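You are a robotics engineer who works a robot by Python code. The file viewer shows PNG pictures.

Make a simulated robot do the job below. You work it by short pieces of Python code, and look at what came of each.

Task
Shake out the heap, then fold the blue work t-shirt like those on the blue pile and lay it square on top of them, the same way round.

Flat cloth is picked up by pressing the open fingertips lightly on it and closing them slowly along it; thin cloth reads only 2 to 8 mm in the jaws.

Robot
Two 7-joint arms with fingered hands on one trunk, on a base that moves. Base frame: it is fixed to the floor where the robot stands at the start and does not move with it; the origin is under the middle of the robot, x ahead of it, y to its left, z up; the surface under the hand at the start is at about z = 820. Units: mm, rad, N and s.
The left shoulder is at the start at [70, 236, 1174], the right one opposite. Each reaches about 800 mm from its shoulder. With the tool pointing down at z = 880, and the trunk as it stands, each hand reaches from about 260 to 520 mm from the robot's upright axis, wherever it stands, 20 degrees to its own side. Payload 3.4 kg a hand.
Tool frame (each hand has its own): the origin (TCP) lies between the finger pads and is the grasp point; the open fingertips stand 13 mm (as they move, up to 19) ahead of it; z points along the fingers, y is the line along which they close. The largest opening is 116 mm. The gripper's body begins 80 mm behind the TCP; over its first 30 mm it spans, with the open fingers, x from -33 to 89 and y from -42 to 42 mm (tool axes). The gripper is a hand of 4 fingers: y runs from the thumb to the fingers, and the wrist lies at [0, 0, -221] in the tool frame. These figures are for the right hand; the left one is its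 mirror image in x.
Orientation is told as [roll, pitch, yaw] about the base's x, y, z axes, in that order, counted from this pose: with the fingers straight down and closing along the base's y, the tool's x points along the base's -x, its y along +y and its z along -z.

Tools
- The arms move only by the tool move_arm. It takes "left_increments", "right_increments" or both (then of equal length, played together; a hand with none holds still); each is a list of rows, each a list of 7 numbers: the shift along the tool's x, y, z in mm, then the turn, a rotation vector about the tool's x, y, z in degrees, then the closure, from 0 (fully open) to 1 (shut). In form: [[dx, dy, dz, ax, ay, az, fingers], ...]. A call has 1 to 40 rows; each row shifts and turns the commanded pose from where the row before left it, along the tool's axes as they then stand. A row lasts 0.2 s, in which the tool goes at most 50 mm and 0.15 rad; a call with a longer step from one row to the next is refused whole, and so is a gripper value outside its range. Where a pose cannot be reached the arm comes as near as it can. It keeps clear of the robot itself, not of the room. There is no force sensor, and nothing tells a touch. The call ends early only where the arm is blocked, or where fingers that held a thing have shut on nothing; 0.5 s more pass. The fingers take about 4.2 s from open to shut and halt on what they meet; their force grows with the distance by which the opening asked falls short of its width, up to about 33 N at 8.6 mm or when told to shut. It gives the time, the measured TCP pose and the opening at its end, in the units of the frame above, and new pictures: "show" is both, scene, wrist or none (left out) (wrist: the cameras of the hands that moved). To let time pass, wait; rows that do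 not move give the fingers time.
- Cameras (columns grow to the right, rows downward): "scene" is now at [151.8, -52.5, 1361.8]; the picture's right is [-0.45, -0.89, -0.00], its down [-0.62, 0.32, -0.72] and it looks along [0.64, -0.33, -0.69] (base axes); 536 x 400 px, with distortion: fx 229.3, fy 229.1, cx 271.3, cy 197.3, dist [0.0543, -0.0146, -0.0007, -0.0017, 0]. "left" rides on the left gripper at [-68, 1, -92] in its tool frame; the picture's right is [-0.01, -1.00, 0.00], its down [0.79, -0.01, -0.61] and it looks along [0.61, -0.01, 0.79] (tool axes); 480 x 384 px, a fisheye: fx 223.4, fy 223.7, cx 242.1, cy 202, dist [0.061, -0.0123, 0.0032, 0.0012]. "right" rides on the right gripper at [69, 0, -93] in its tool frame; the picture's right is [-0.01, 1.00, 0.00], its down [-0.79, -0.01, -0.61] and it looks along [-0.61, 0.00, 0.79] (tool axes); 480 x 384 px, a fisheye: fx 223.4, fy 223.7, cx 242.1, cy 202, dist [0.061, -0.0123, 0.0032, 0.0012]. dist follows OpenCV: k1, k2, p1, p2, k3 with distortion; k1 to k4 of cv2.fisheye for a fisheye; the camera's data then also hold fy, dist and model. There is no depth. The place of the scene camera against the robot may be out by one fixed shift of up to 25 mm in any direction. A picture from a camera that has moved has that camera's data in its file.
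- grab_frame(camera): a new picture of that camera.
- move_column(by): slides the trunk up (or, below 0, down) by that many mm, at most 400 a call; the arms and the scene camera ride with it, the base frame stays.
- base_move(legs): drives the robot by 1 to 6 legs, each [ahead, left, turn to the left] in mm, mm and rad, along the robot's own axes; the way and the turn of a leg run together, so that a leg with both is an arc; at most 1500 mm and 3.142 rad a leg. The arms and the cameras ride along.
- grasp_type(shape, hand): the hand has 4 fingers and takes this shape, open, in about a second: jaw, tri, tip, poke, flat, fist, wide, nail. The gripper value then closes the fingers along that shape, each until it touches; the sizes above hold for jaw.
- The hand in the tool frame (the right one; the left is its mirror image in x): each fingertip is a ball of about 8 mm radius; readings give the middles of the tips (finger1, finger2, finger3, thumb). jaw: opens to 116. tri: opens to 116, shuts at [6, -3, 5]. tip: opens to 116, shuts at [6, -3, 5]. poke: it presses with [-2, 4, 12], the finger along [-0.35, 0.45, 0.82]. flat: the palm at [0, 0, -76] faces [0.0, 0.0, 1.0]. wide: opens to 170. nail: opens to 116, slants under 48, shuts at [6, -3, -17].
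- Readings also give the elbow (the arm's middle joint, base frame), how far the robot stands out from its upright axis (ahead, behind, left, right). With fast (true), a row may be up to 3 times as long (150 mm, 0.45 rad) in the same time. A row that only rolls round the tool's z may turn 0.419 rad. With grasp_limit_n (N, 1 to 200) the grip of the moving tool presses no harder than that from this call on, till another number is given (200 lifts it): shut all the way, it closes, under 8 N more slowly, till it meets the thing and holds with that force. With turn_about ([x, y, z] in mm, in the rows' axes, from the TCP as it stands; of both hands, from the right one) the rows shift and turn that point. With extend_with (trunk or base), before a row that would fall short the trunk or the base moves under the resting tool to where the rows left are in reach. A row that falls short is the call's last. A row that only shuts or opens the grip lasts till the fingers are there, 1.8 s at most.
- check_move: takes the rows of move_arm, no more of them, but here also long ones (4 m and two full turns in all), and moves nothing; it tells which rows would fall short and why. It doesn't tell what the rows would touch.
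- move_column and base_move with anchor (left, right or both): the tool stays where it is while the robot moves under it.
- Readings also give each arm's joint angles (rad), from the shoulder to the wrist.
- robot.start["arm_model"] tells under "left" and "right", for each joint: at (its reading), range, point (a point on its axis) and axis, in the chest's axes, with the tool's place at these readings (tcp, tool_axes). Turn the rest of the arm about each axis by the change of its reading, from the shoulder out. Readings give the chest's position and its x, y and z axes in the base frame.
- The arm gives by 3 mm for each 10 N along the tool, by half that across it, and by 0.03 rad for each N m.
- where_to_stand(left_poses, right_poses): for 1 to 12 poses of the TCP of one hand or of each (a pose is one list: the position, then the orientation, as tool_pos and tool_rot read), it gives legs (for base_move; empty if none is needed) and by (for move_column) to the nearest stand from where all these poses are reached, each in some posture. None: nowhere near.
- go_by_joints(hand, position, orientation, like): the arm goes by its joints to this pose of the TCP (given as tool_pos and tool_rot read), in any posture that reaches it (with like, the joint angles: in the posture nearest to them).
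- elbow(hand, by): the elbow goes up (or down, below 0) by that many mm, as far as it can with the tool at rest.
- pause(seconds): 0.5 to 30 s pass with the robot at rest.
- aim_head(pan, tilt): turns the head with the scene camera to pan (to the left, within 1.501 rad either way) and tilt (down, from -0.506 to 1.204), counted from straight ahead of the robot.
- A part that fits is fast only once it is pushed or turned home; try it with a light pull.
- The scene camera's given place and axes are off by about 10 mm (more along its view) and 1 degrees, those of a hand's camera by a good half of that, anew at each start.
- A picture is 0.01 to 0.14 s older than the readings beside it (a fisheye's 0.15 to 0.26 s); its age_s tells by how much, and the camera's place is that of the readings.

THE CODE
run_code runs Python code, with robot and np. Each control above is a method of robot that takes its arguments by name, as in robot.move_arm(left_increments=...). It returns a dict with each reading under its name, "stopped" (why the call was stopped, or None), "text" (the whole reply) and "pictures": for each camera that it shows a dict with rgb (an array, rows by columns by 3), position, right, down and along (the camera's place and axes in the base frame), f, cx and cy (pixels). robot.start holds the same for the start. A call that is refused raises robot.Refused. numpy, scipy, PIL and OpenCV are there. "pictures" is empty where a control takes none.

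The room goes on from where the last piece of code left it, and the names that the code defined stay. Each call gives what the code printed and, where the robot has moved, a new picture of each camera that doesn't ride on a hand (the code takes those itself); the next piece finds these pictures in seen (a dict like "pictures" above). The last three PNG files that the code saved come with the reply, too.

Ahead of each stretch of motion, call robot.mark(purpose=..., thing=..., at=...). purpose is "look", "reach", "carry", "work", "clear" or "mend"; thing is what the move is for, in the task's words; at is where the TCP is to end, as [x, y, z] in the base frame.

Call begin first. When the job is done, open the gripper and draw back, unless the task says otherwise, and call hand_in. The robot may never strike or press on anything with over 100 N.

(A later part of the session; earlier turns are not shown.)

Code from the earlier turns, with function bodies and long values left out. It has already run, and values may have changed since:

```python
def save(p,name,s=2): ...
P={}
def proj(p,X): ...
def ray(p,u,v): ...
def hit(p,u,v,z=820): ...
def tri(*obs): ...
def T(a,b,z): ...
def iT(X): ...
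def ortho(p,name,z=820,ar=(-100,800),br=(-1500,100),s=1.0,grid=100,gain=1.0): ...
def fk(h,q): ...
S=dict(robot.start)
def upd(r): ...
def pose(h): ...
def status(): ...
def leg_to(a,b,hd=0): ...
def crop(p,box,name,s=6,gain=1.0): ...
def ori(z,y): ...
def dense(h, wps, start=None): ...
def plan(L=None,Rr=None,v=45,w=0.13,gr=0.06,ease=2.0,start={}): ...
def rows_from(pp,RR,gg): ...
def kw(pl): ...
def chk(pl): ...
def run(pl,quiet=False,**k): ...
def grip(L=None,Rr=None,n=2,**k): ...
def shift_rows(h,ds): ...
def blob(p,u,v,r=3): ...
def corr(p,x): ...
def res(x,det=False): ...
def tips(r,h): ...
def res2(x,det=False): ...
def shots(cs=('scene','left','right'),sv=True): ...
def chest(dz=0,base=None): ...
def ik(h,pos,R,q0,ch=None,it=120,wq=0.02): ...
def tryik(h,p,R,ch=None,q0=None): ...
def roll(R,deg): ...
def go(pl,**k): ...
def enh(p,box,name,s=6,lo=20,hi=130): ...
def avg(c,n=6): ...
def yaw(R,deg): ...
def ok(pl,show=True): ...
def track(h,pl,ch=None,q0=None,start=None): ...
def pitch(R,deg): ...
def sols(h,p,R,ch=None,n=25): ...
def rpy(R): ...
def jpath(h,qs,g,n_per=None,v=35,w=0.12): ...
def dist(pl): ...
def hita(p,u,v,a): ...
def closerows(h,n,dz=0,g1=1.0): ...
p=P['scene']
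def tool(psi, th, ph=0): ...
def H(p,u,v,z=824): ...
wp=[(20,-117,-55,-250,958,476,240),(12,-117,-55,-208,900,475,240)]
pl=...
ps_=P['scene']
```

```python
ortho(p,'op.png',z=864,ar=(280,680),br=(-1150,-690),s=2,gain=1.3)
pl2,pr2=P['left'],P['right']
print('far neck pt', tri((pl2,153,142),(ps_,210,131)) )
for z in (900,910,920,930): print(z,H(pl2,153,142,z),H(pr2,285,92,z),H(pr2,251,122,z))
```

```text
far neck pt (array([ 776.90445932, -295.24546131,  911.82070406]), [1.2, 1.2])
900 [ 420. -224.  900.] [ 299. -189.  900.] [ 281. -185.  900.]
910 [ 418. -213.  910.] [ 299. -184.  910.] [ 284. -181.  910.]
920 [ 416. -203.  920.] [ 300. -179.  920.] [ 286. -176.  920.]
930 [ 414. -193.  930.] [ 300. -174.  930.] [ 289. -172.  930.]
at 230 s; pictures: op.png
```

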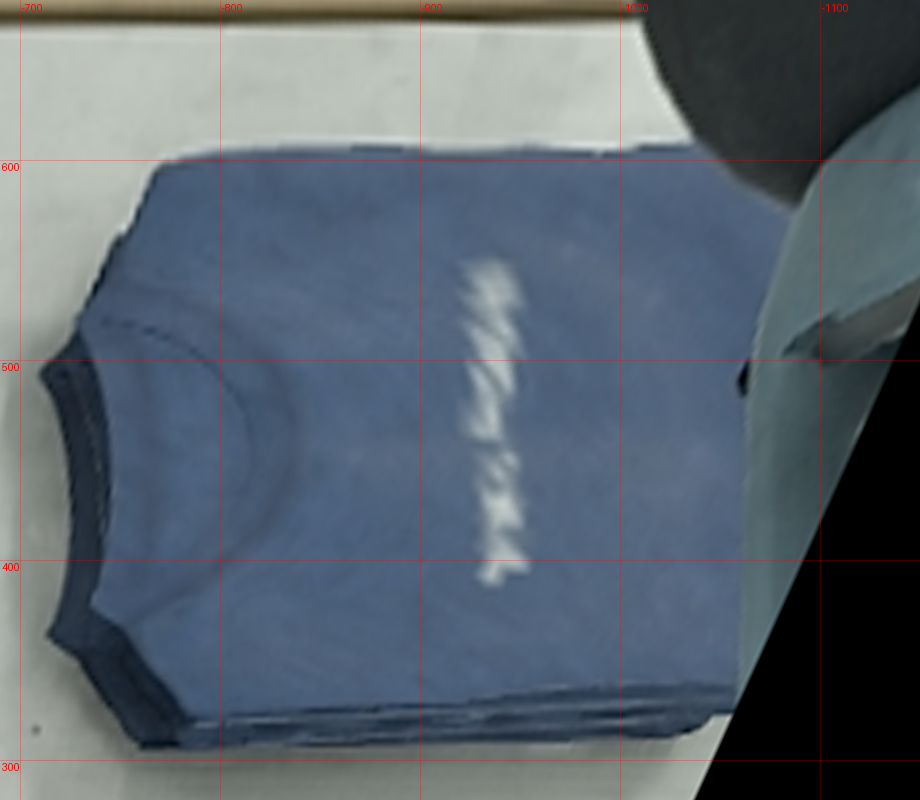

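```python
pl=plan(L=[((476,-184,880),tool(-117,14),1),((477,-167,857),tool(-117,12),1)],Rr=[((243,-184,880),tool(-55,6),1),((245,-167,857),tool(-55,2),1)],v=18,w=0.1)
go(pl)
shots(['scene','left','right'])
crop(P['left'],(0,0,480,384),'l2.png',2,1.4)
crop(P['right'],(0,0,480,384),'r2.png',2,1.4)
ortho(P['scene'],'o.png',z=835,ar=(120,600),br=(-560,-60),s=2,gain=1.3)
```

```text
t 235.6 base [ -65. -343.] head -0.001 chest z 1174.1 stopped None
left [ 476.9 -167.2  856.5] z [-0.   -0.21 -0.98] y [-0.45 -0.87  0.19] w 0.7 q [ 1.09  0.65 -1.16  1.38  1.35 -1.47 -1.4 ] el [ 217.   40. 1077.]
right [ 244.3 -167.4  857.2] z [-0.   -0.03 -1.  ] y [ 0.58 -0.82  0.03] w 10.4 q [ 1.62 -0.38 -1.91  1.34 -1.43  1.26 -0.5 ] el [ 247. -449. 1177.]
at 236 s; pictures: scene, l2.png, r2.png, o.png
```

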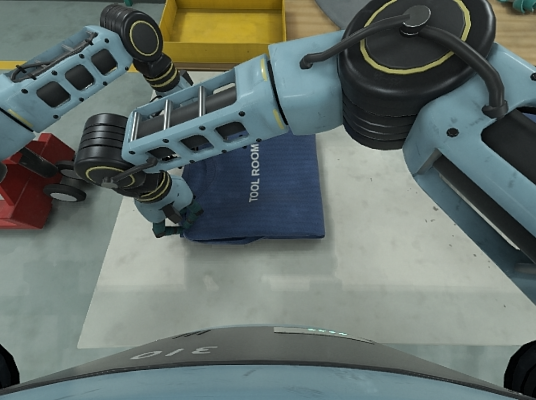

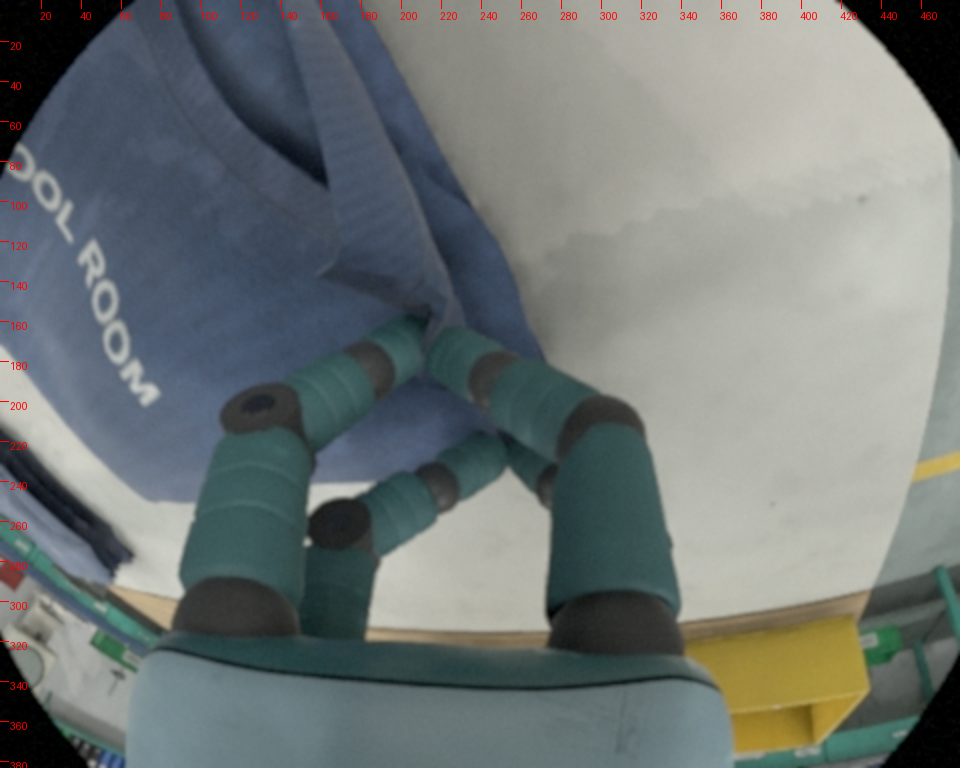

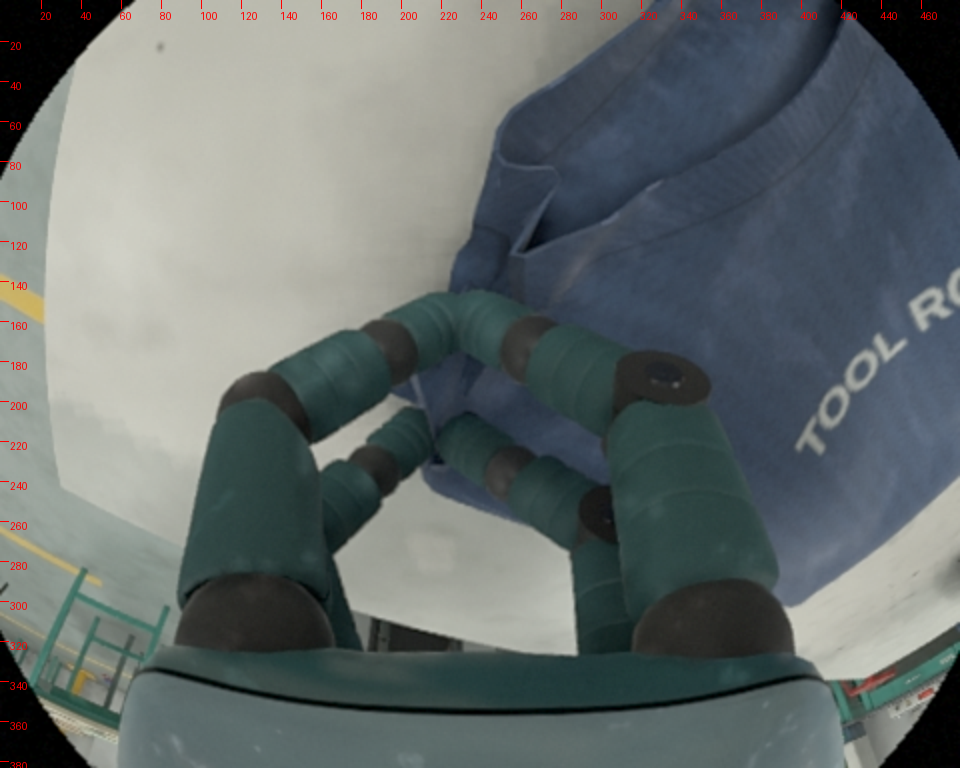

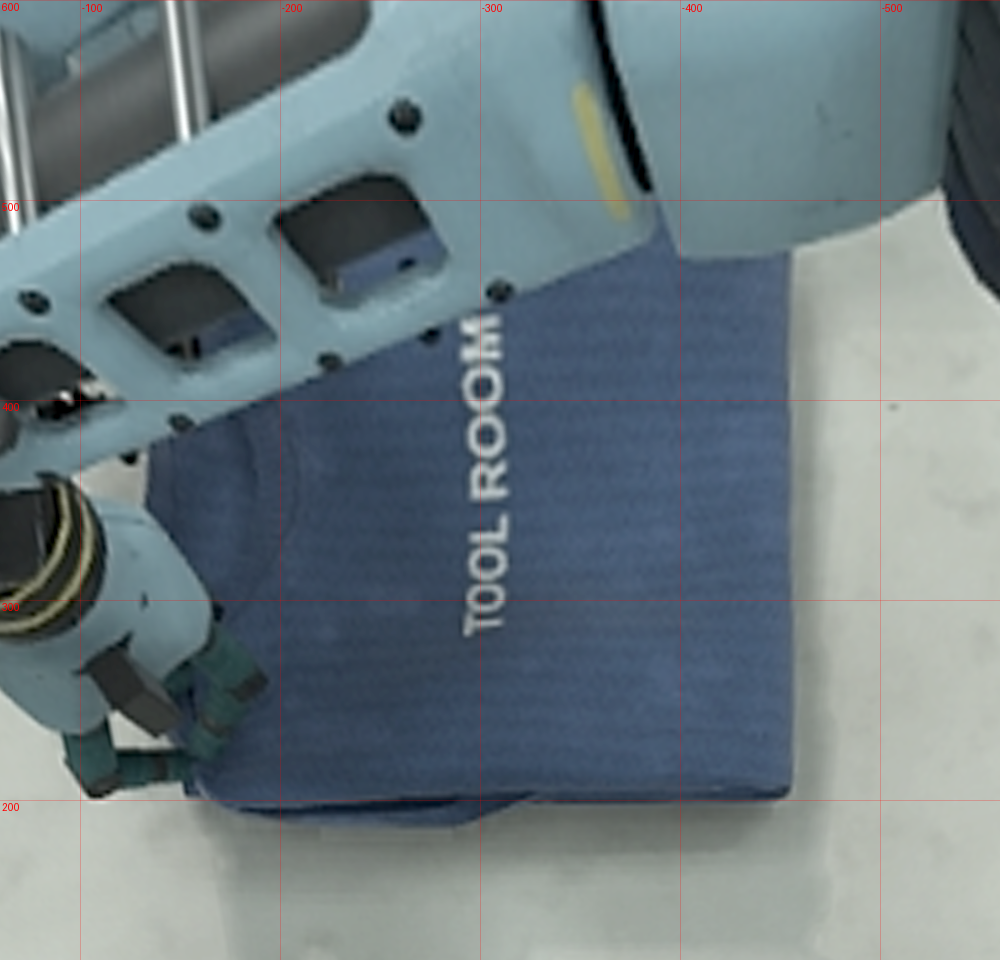

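```python
robot.mark(purpose="clear",thing="blue work t-shirt",at=T(465,-115,865).tolist())
grip(L=0.72,Rr=0.72)
shots(['left','right'])
crop(P['left'],(0,0,480,384),'l2.png',2,1.4)
crop(P['right'],(0,0,480,384),'r2.png',2,1.4)
pl=plan(L=[((470,-135,856),tool(-117,8),0.72),((464,-100,860),tool(-117,3),0.72)],Rr=[((252,-135,856),tool(-55,-7),0.72),((258,-100,860),tool(-55,-16),0.72)],v=18,w=0.1)
ok(pl)
```

```text
t 237.3 base [ -65. -343.] head -0.001 chest z 1174.1 stopped None
left [ 477.  -167.1  856.5] z [-0.   -0.21 -0.98] y [-0.46 -0.87  0.19] w 21.2 q [ 1.1   0.65 -1.16  1.38  1.35 -1.47 -1.4 ] el [ 217.   39. 1077.]
right [ 244.5 -167.1  857.1] z [-0.   -0.03 -1.  ] y [ 0.58 -0.82  0.03] w 33.5 q [ 1.62 -0.38 -1.91  1.34 -1.43  1.26 -0.5 ] el [ 247. -450. 1177.]
6 OK
at 238 s; pictures: scene, right.png, l2.png, r2.png
```

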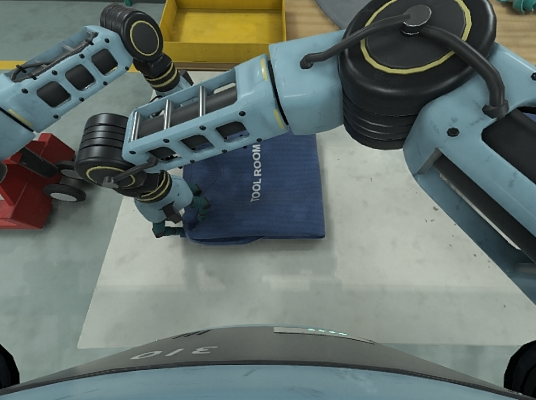

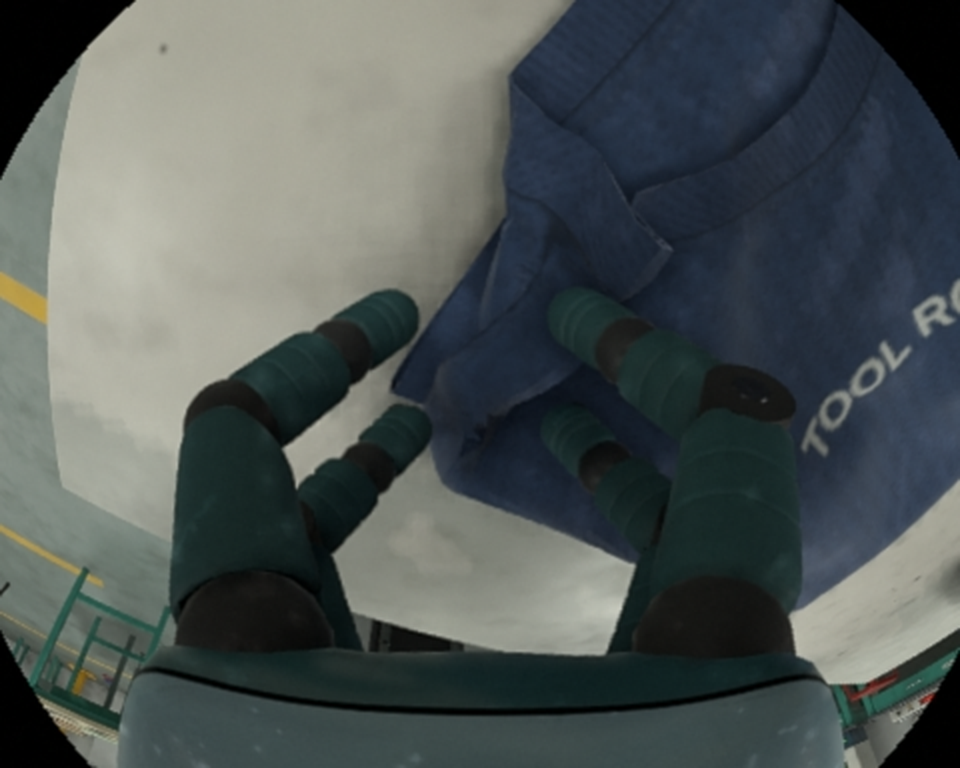

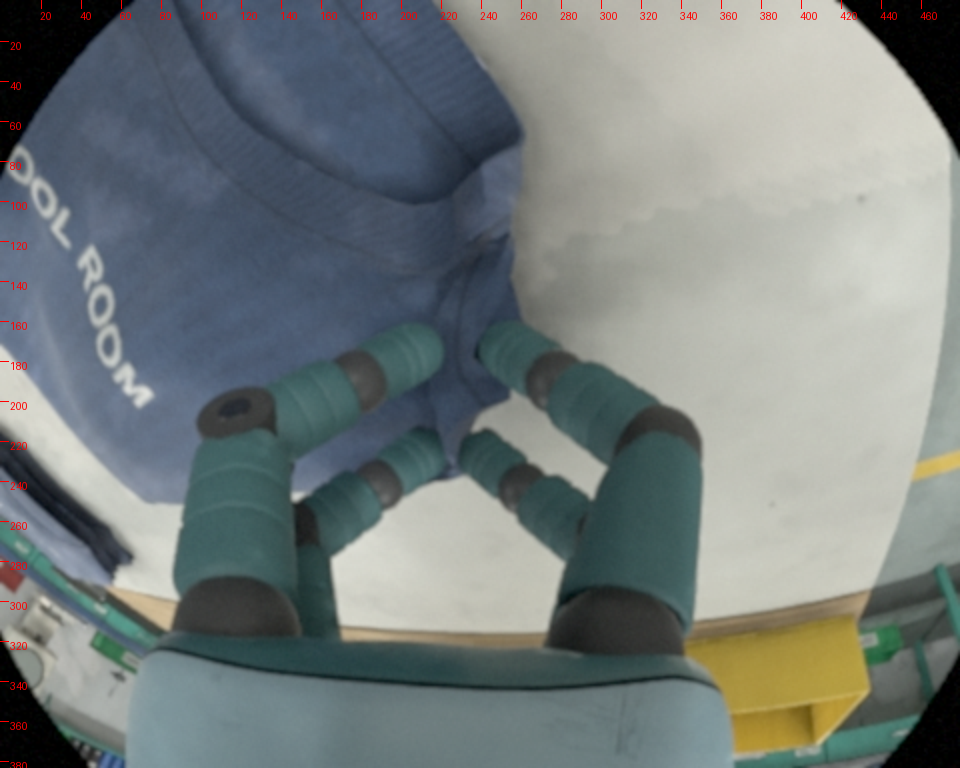

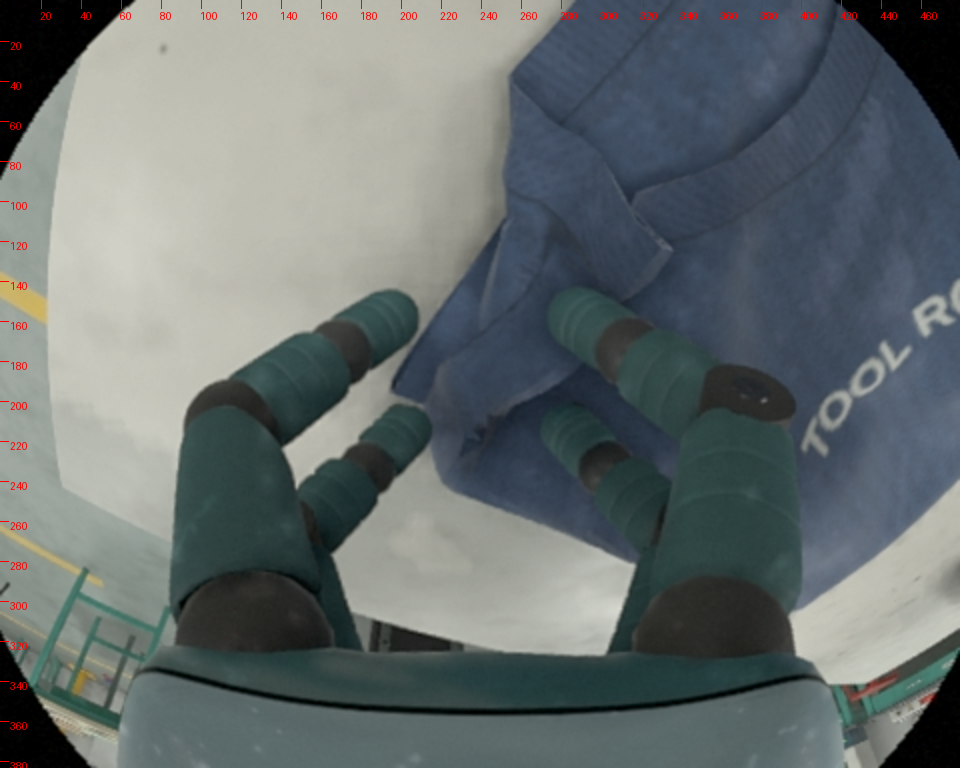

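```python
shots(['left','right','scene'],sv=False)
pr2=P['right']; pl2=P['left']
for nm,(u,v) in dict(neck=(334,124),e1=(310,148),e2=(283,184),e3=(245,210),c0=(255,38),c1=(252,105),c2=(215,190),c3=(222,241),hemc=(197,195)).items():
    print(nm,[H(pr2,u,v,z).tolist() for z in (830,840,850)])
def tips(h):
    p_,R_=pose(h); return np.array([np.round(iT(p_+R_@np.array(t)),0) for t in S[h+'_fingertips']])
print(tips('right')); print(tips('left'))
enh(pr2,(170,10,380,290),'r3.png',4,25,120)
enh(pl2,(130,0,330,260),'l3.png',4,35,140)
```

```text
neck [[307.0, -190.0, 830.0], [307.0, -185.0, 840.0], [307.0, -179.0, 850.0]]
e1 [[286.0, -189.0, 830.0], [288.0, -184.0, 840.0], [290.0, -178.0, 850.0]]
e2 [[257.0, -193.0, 830.0], [261.0, -187.0, 840.0], [265.0, -181.0, 850.0]]
e3 [[225.0, -185.0, 830.0], [231.0, -180.0, 840.0], [238.0, -175.0, 850.0]]
c0 [[316.0, -127.0, 830.0], [315.0, -126.0, 840.0], [314.0, -126.0, 850.0]]
c1 [[287.0, -146.0, 830.0], [288.0, -144.0, 840.0], [290.0, -142.0, 850.0]]
c2 [[228.0, -159.0, 830.0], [234.0, -155.0, 840.0], [241.0, -152.0, 850.0]]
c3 [[187.0, -189.0, 830.0], [197.0, -183.0, 840.0], [207.0, -178.0, 850.0]]
hemc [[217.0, -150.0, 830.0], [225.0, -148.0, 840.0], [232.0, -146.0, 850.0]]
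[[ 273. -176.  854.]
 [ 243. -198.  854.]
 [ 215. -159.  853.]
 [ 245. -136.  851.]]
[[ 455. -169.  855.]
 [ 489. -186.  858.]
 [ 498. -167.  856.]
 [ 468. -146.  849.]]
at 238 s; pictures: r3.png, l3.png
```

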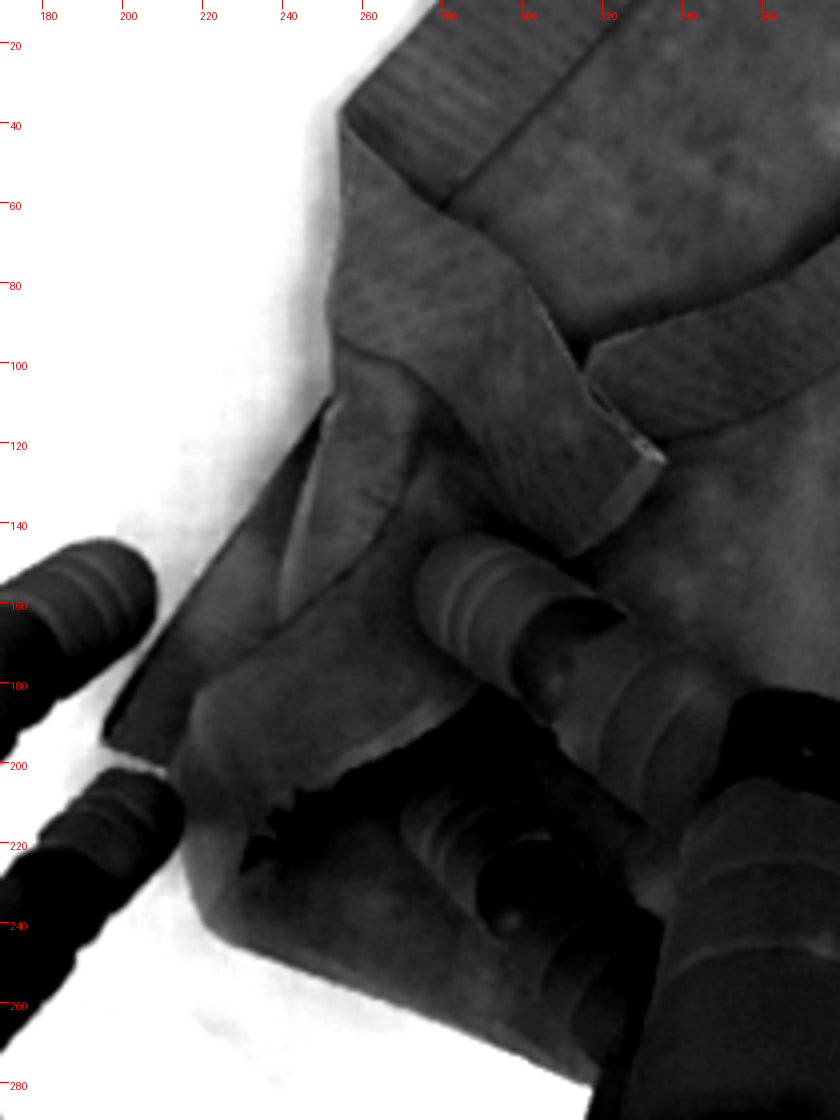

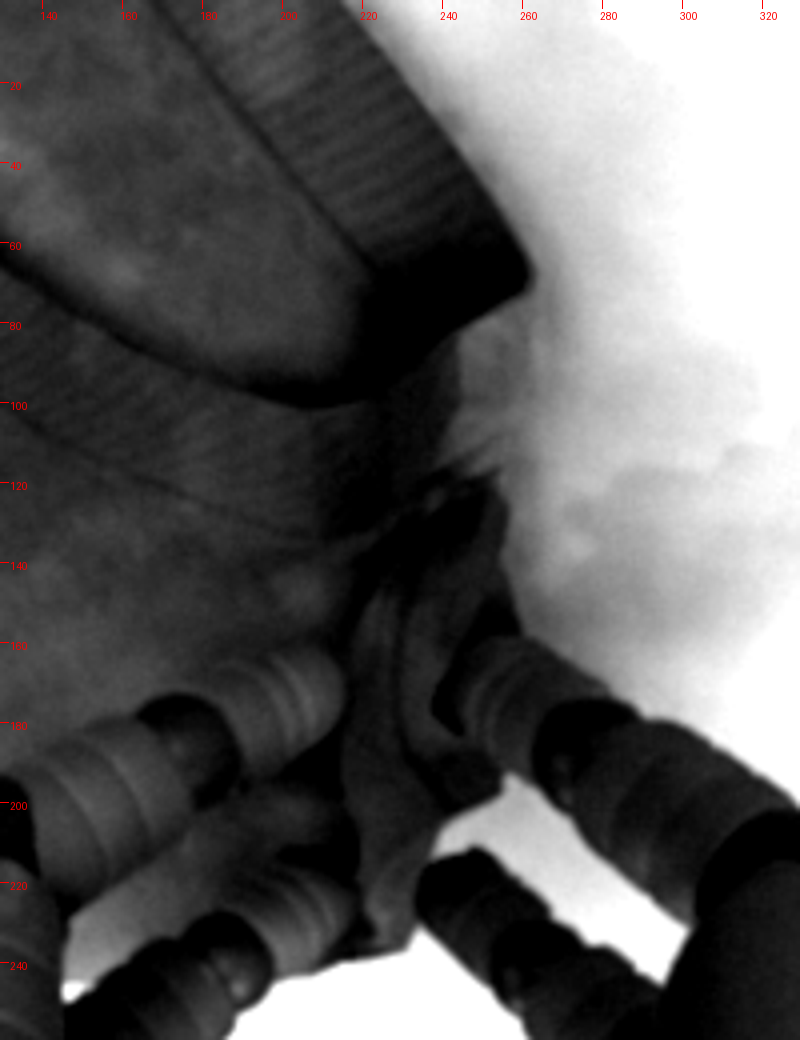

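```python
def tcp_for(tip,R_,cl,side=+1):
    # TCP (table frame) that puts the middle between the two tips of one side at tip
    half=(1-cl)*116/2+8
    d=R_@np.array([0,side*half,5.])
    return tuple(np.array(tip,float)-(iT(d+T(0,0,0))))
robot.mark(purpose="work",thing="blue work t-shirt",at=T(283,-175,857).tolist())
RR1=tool(-83,-18); 
r1=tcp_for((280,-206,856),RR1,0.6); r2=tcp_for((283,-205,841.5),RR1,0.6)
RL1=tool(-112,-4); RL2=tool(-108,-14)
l1=tcp_for((464,-150,847),RL1,0.72); l2=tcp_for((458,-115,841),RL2,0.72)
print(np.round([r1,r2,l1,l2]))
pl=plan(L=[(l1,RL1,0.72),(l2,RL2,0.72)],Rr=[(r1,RR1,0.6),(r2,RR1,0.6)],v=14,w=0.1)
go(pl)
shots(['left','right'],sv=False)
print(tips('right')); print(tips('left'))
crop(P['left'],(0,0,480,384),'l2.png',2,1.4)
crop(P['right'],(0,0,480,384),'r2.png',2,1.4)
```

```text
[[ 276. -178.  870.]
 [ 279. -177.  856.]
 [ 473. -128.  854.]
 [ 465.  -94.  851.]]
t 240.6 base [ -65. -343.] head -0.001 chest z 1174.1 stopped None
left [465.6 -94.3 851.9] z [-0.    0.24 -0.97] y [-0.31 -0.92 -0.23] w 34.6 q [ 1.18  0.65 -1.32  1.44  1.08 -1.69 -1.14] el [ 223.   39. 1090.]
right [ 279.9 -176.9  856.2] z [-0.    0.31 -0.95] y [ 0.12 -0.94 -0.31] w 46.8 q [ 1.6  -0.06 -1.92  1.61 -1.59  0.91 -0.01] el [ 275. -533. 1172.]
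[[ 304. -203.  844.]
 [ 265. -208.  843.]
 [ 258. -148.  861.]
 [ 294. -144.  861.]]
[[ 440. -111.  844.]
 [ 476. -120.  840.]
 [ 491.  -77.  852.]
 [ 456.  -65.  855.]]
at 241 s; pictures: scene, l2.png, r2.png
```

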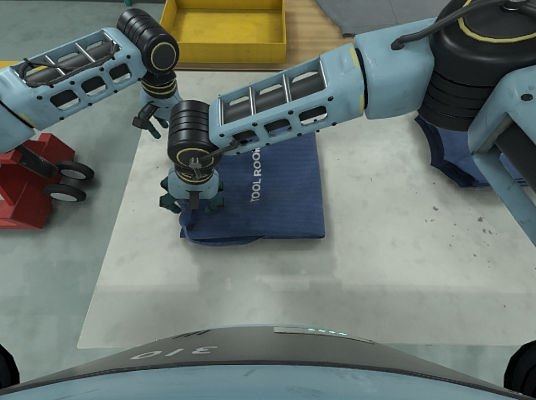

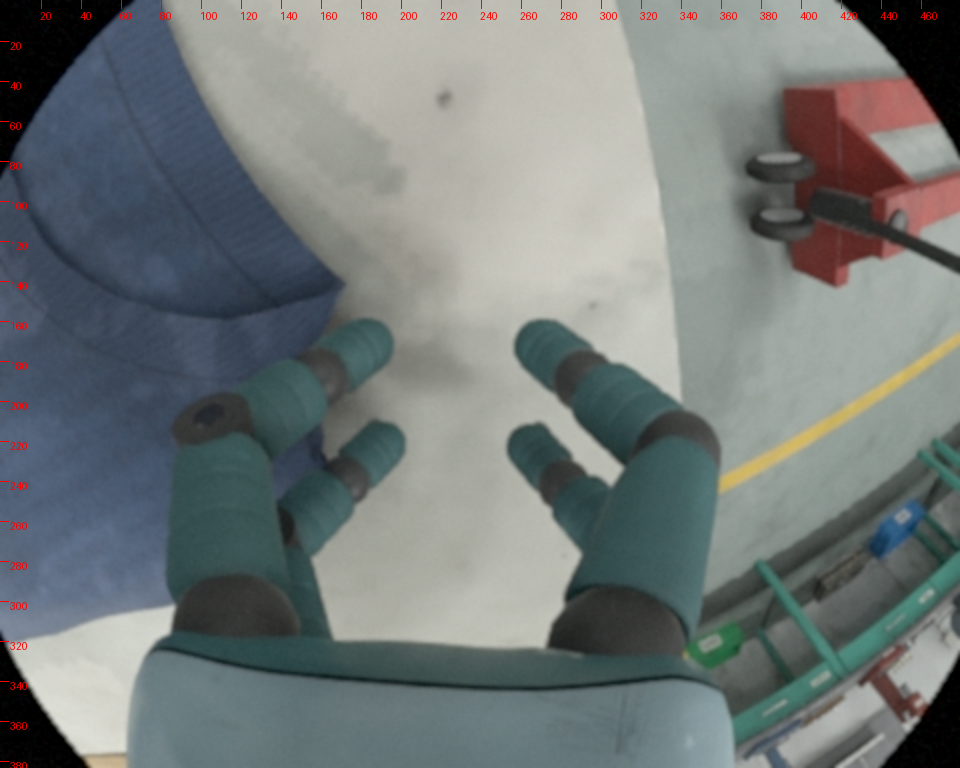

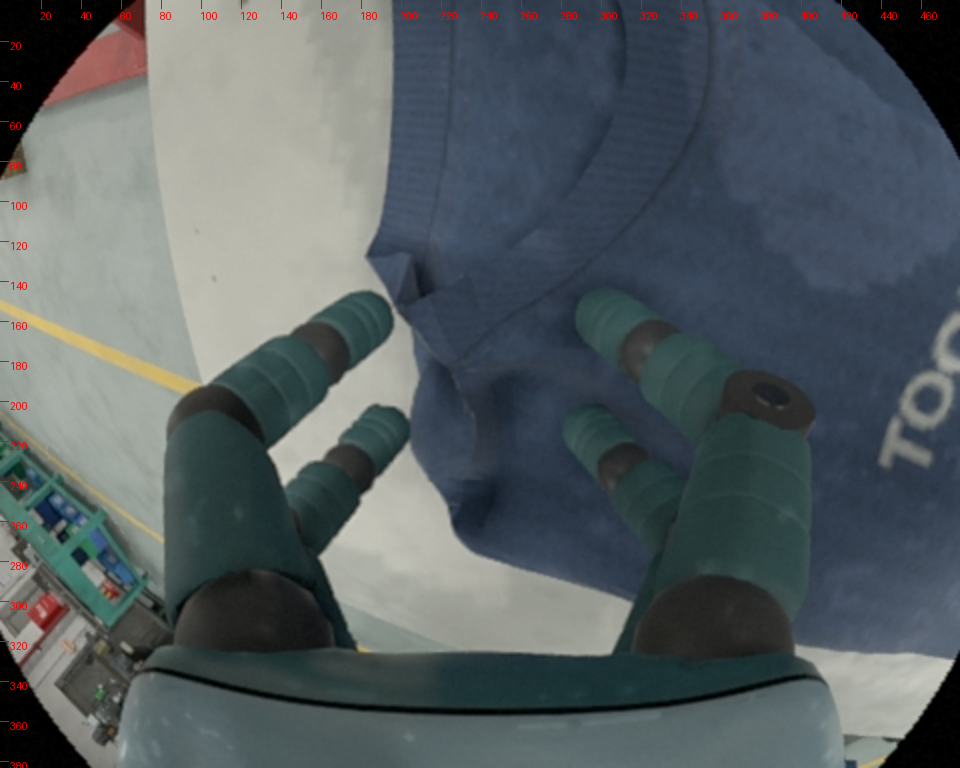

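```python
robot.mark(purpose="work",thing="blue work t-shirt",at=T(272,-88,855).tolist())
RR2=tool(-80,-22)
r1=tcp_for((280,-165,843),RR1,0.6); r2=tcp_for((273,-112,839),RR2,0.6)
print(np.round([r1,r2]))
pl=plan(L=[((468,-92,885),tool(-104,-10),0.66),((470,-100,925),tool(-100,-5),0.6)],Rr=[(r1,RR1,0.6),(r2,RR2,0.6)],v=14,w=0.1)
go(pl)
shots(['left','right'],sv=False)
print(tips('right'))
crop(P['left'],(0,0,480,384),'l2.png',2,1.4)
crop(P['right'],(0,0,480,384),'r2.png',2,1.4)
```

```text
[[ 276. -137.  857.]
 [ 268.  -85.  855.]]
t 243.2 base [ -65. -343.] head -0.001 chest z 1173.1 stopped None
left [469.7 -99.9 925.1] z [-0.    0.09 -1.  ] y [-0.17 -0.98 -0.09] w 46.8 q [ 1.26  0.72 -1.2   1.49  1.25 -1.76 -1.04] el [ 220.   55. 1114.]
right [267.5 -85.5 855. ] z [ 0.    0.38 -0.93] y [ 0.18 -0.91 -0.37] w 46.8 q [ 1.51 -0.33 -1.88  1.29 -1.58  0.89 -0.11] el [ 252. -462. 1149.]
[[ 293. -109.  841.]
 [ 254. -116.  839.]
 [ 244.  -59.  861.]
 [ 280.  -53.  863.]]
at 243 s; pictures: scene, l2.png, r2.png
```

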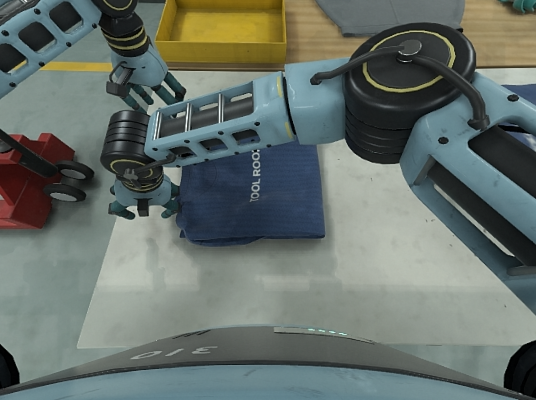

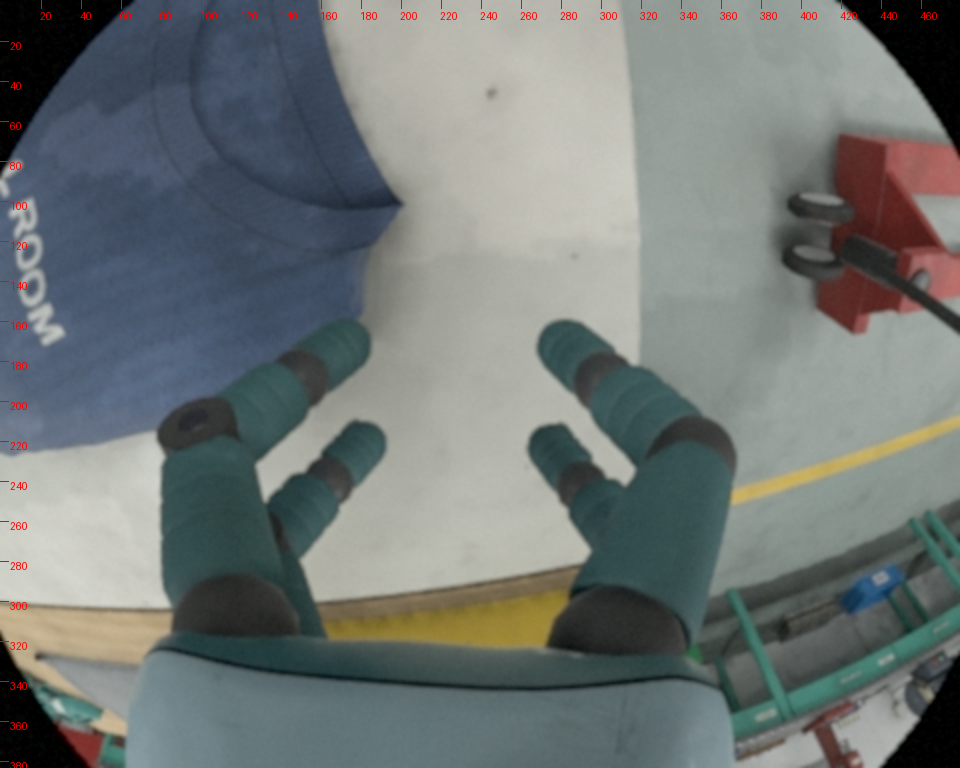

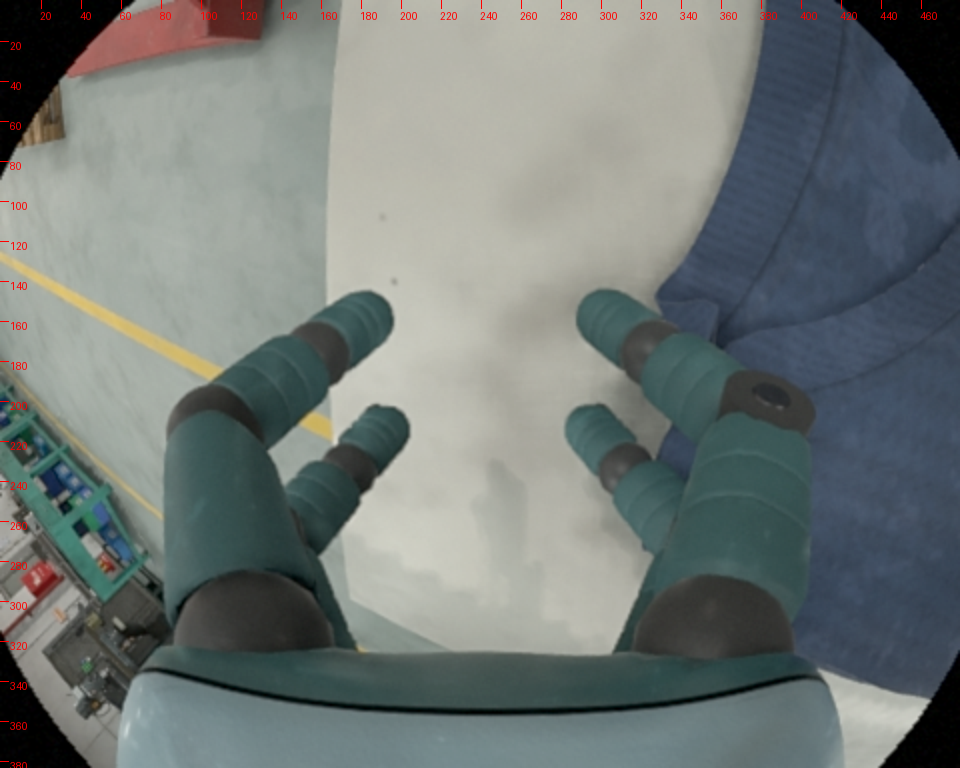

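```python
robot.mark(purpose="reach",thing="blue work t-shirt",at=T(235,-445,900).tolist())
pl=plan(L=[((470,-130,950),tool(-96,-2),0.56),((466,-300,965),tool(-90,0),0.5)],Rr=[((262,-98,915),tool(-83,-17),0.57),((240,-300,965),tool(-90,0),0.5)],v=42,w=0.12)
go(pl)
shots(['left','right','scene'],sv=False)
crop(P['left'],(0,0,480,384),'l2.png',2,1.4)
crop(P['right'],(0,0,480,384),'r2.png',2,1.4)
ortho(P['scene'],'o.png',z=832,ar=(120,600),br=(-560,-60),s=2,gain=1.3)
```

```text
t 245.5 base [ -65. -343.] head -0.001 chest z 1173.0 stopped None
left [ 465.4 -300.3  964.9] z [ 0.  0. -1.] y [-0. -1. -0.] w 56.5 q [ 1.36  0.22 -1.2   1.27  1.26 -1.81 -0.6 ] el [ 273.  -71. 1125.]
right [ 238.6 -300.5  964.8] z [ 0.    0.01 -1.  ] y [ 0. -1. -0.] w 56.5 q [ 1.88  0.18 -1.75  2.   -1.35  1.33  0.2 ] el [ 265. -598. 1251.]
at 245 s; pictures: scene, l2.png, r2.png, o.png
```

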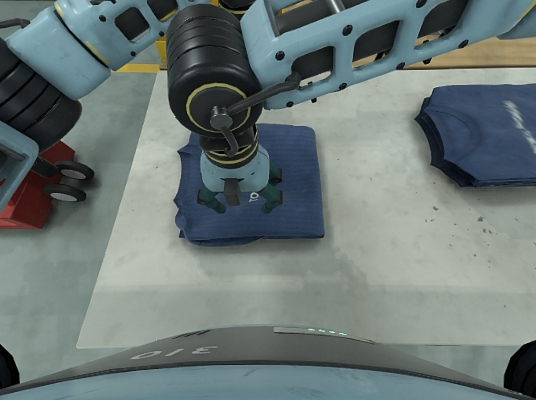

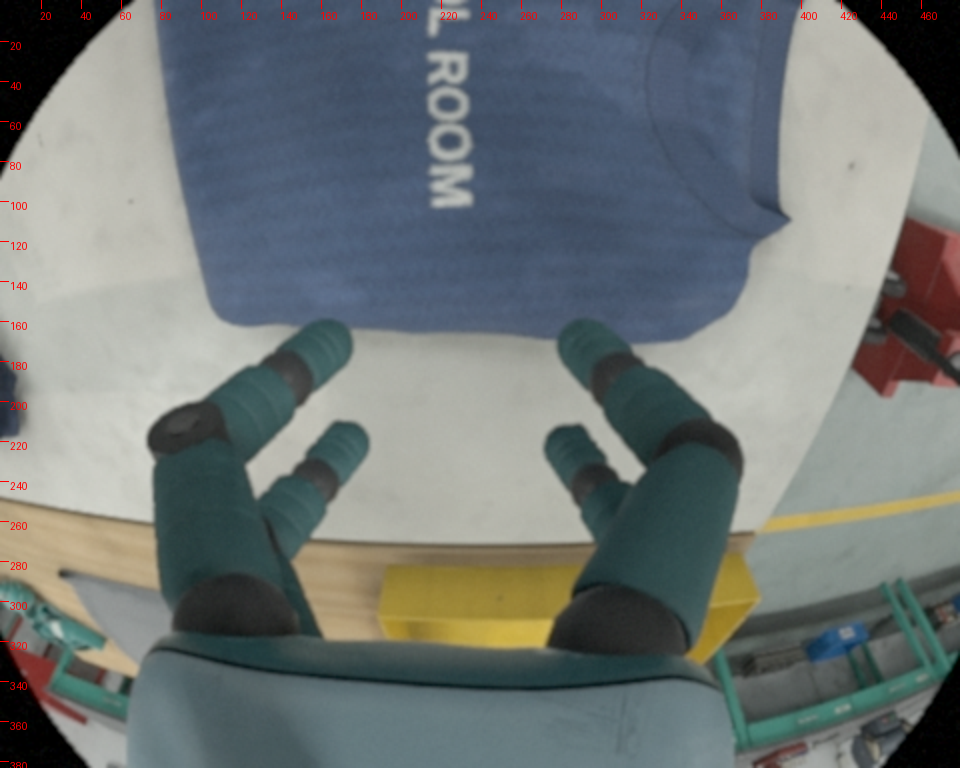

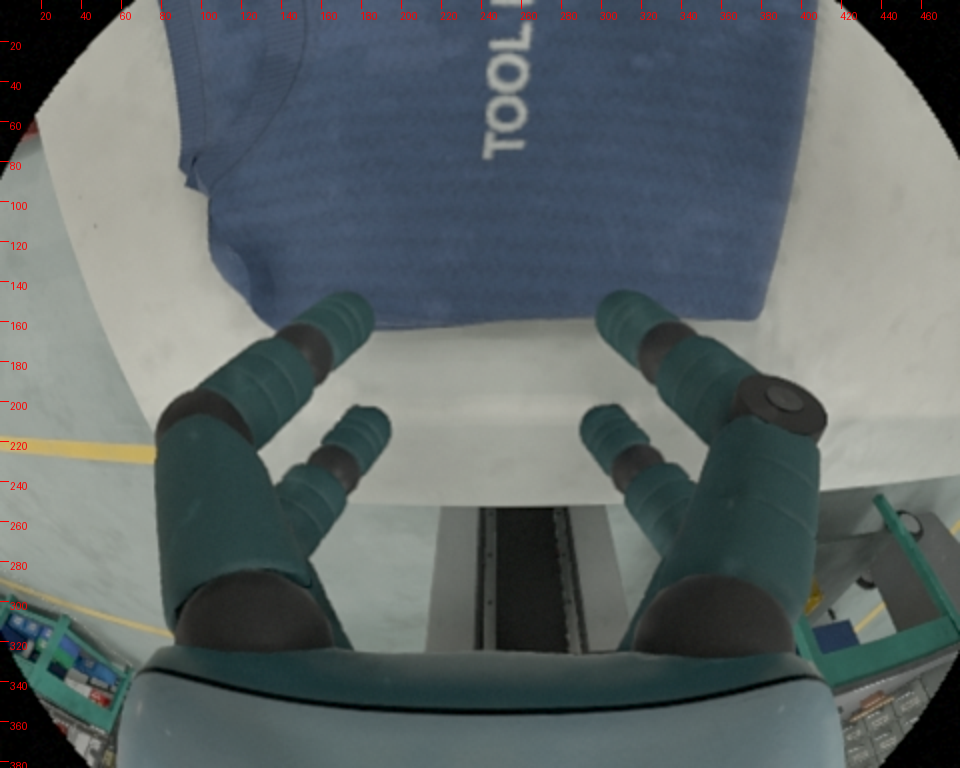

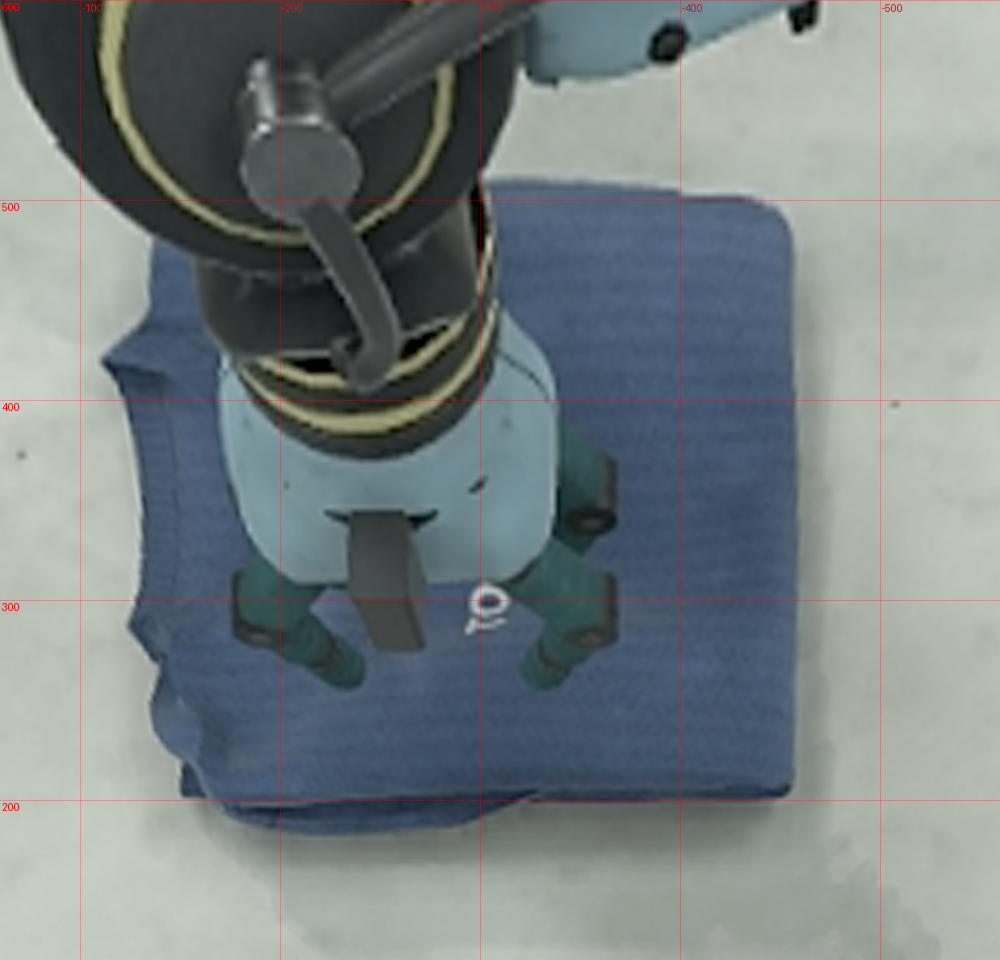

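```python
ortho(P['left'],'ol.png',z=830,ar=(300,560),br=(-500,-80),s=2.5,grid=50,gain=1.4)
ortho(P['right'],'or.png',z=830,ar=(150,410),br=(-500,-80),s=2.5,grid=50,gain=1.6)
ps_=P['scene']; pl2=P['left']; pr2=P['right']
crop(ps_,(160,110,340,260),'s5.png',6,1.4)
print('M end',tri((pl2,225,102),(pr2,0,0)) if False else '')
print('far fold corner',tri((pl2,107,157),(ps_,313,128)))
print('near fold corner',tri((pr2,378,158),(ps_,324,236)))
print('far neck',tri((pl2,395,109),(ps_,177.5,150.5)))
```

```text
M end 
far fold corner (array([ 748.43714365, -542.07611684,  844.75226342]), [0.7, 0.7])
near fold corner (array([ 489.04889119, -447.96528188,  835.51693249]), [4.7, 4.7])
far neck (array([ 826.46263284, -203.78151063,  818.35910347]), [1.6, 1.6])
at 245 s; pictures: ol.png, or.png, s5.png
```

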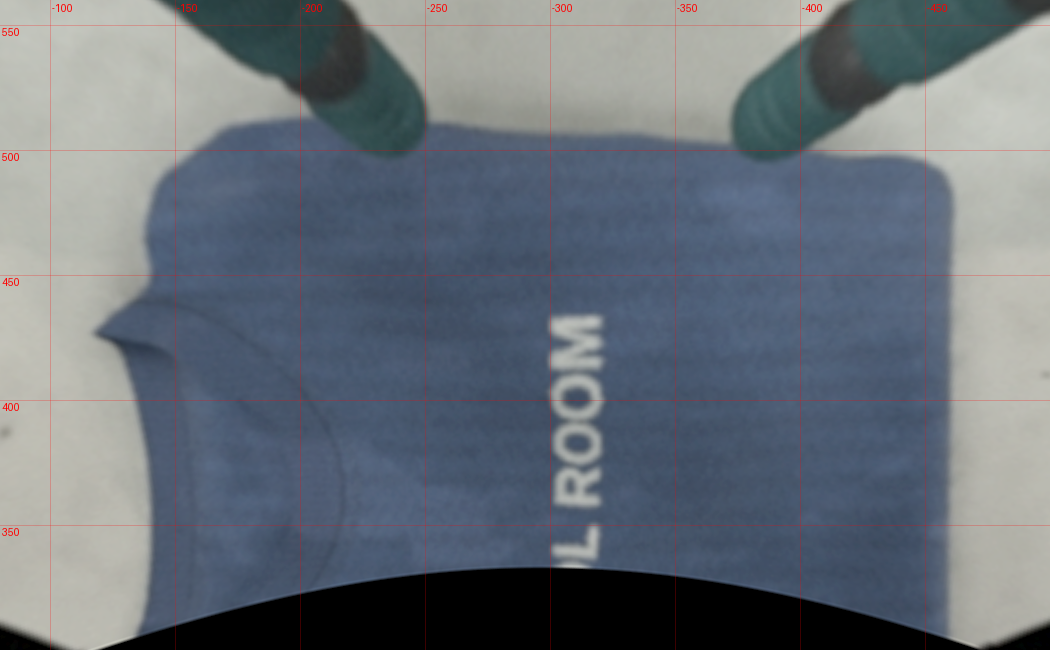

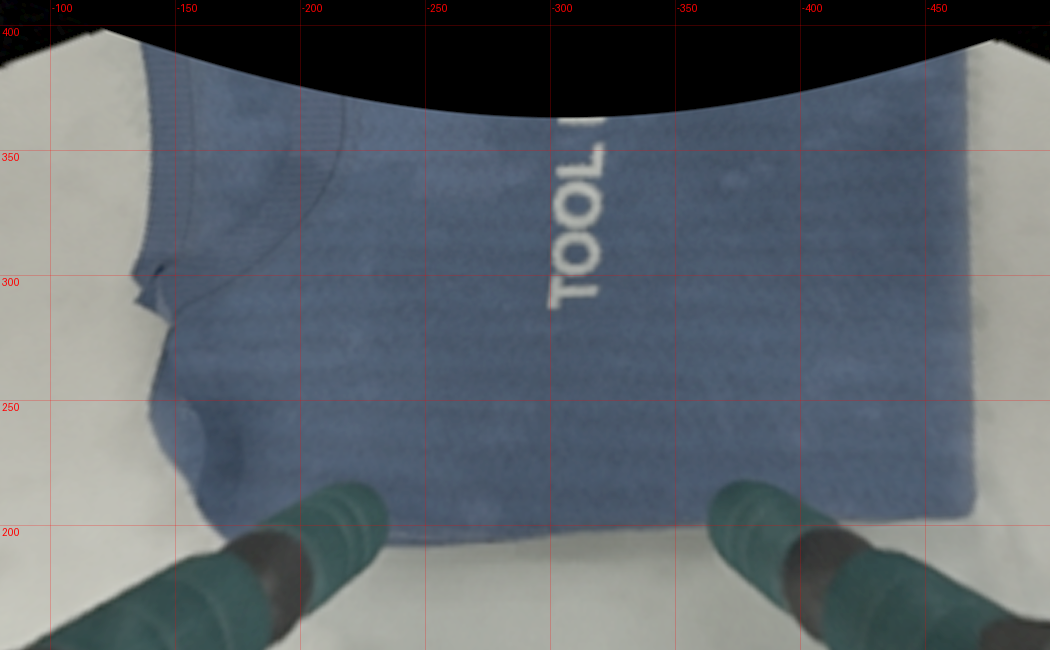

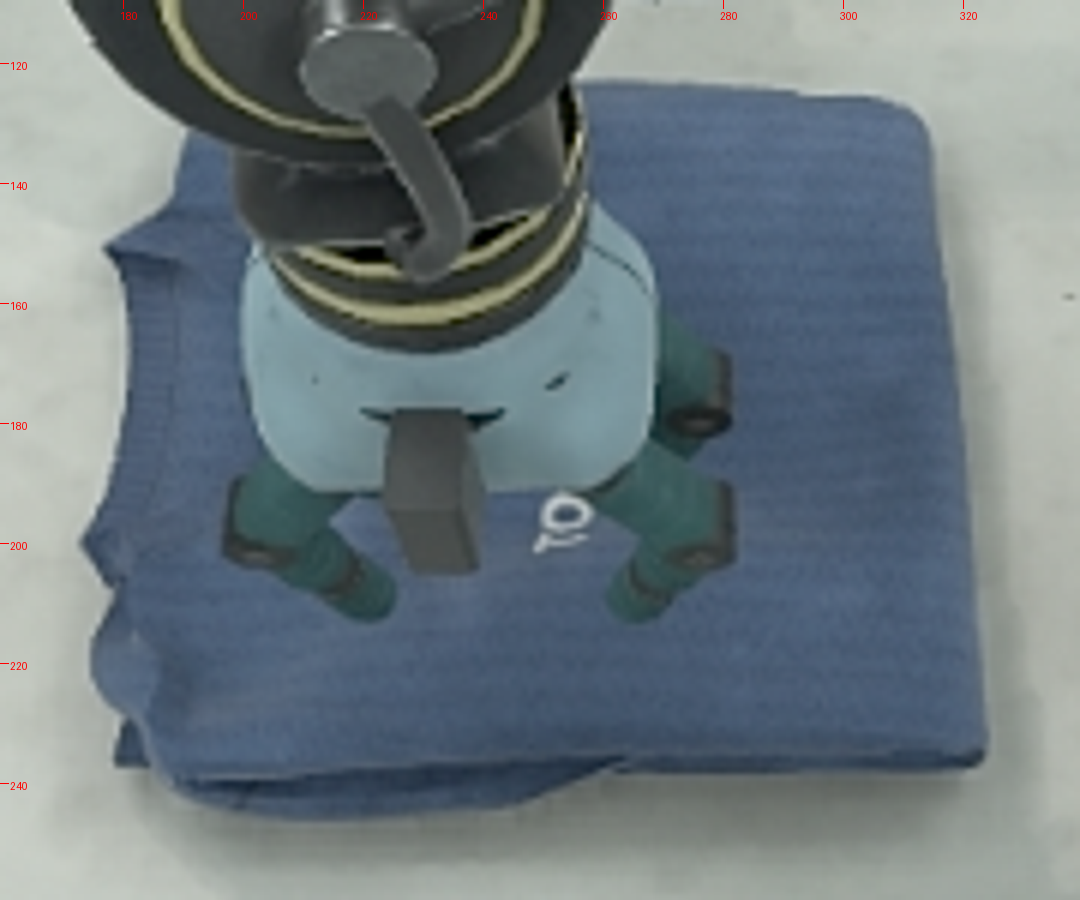

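```python
robot.mark(purpose="reach",thing="blue work t-shirt",at=T(240,-435,837).tolist())
upd(robot.base_move(legs=[leg_to(-65,-477)])); status()
shots(['left','right','scene'],sv=False)
ortho(P['left'],'ol.png',z=838,ar=(330,560),br=(-560,-300),s=3,grid=50,gain=1.4)
ortho(P['right'],'or.png',z=838,ar=(150,380),br=(-560,-300),s=3,grid=50,gain=1.6)
ortho(P['scene'],'op.png',z=864,ar=(280,680),br=(-1150,-690),s=2,gain=1.3)
p_pile=P['scene']
```

```text
t 247.2 base [ -67. -476.] head -0.003 chest z 1173.0 stopped None
left [ 466.  -436.   965.2] z [ 0.  0. -1.] y [-0. -1. -0.] w 56.5 q [ 1.36  0.22 -1.2   1.27  1.26 -1.81 -0.6 ] el [ 273. -205. 1125.]
right [ 239.1 -436.6  964.8] z [-0.  0. -1.] y [ 0. -1. -0.] w 56.5 q [ 1.88  0.18 -1.75  2.   -1.35  1.34  0.2 ] el [ 266. -732. 1251.]
at 247 s; pictures: scene, ol.png, or.png, op.png
```

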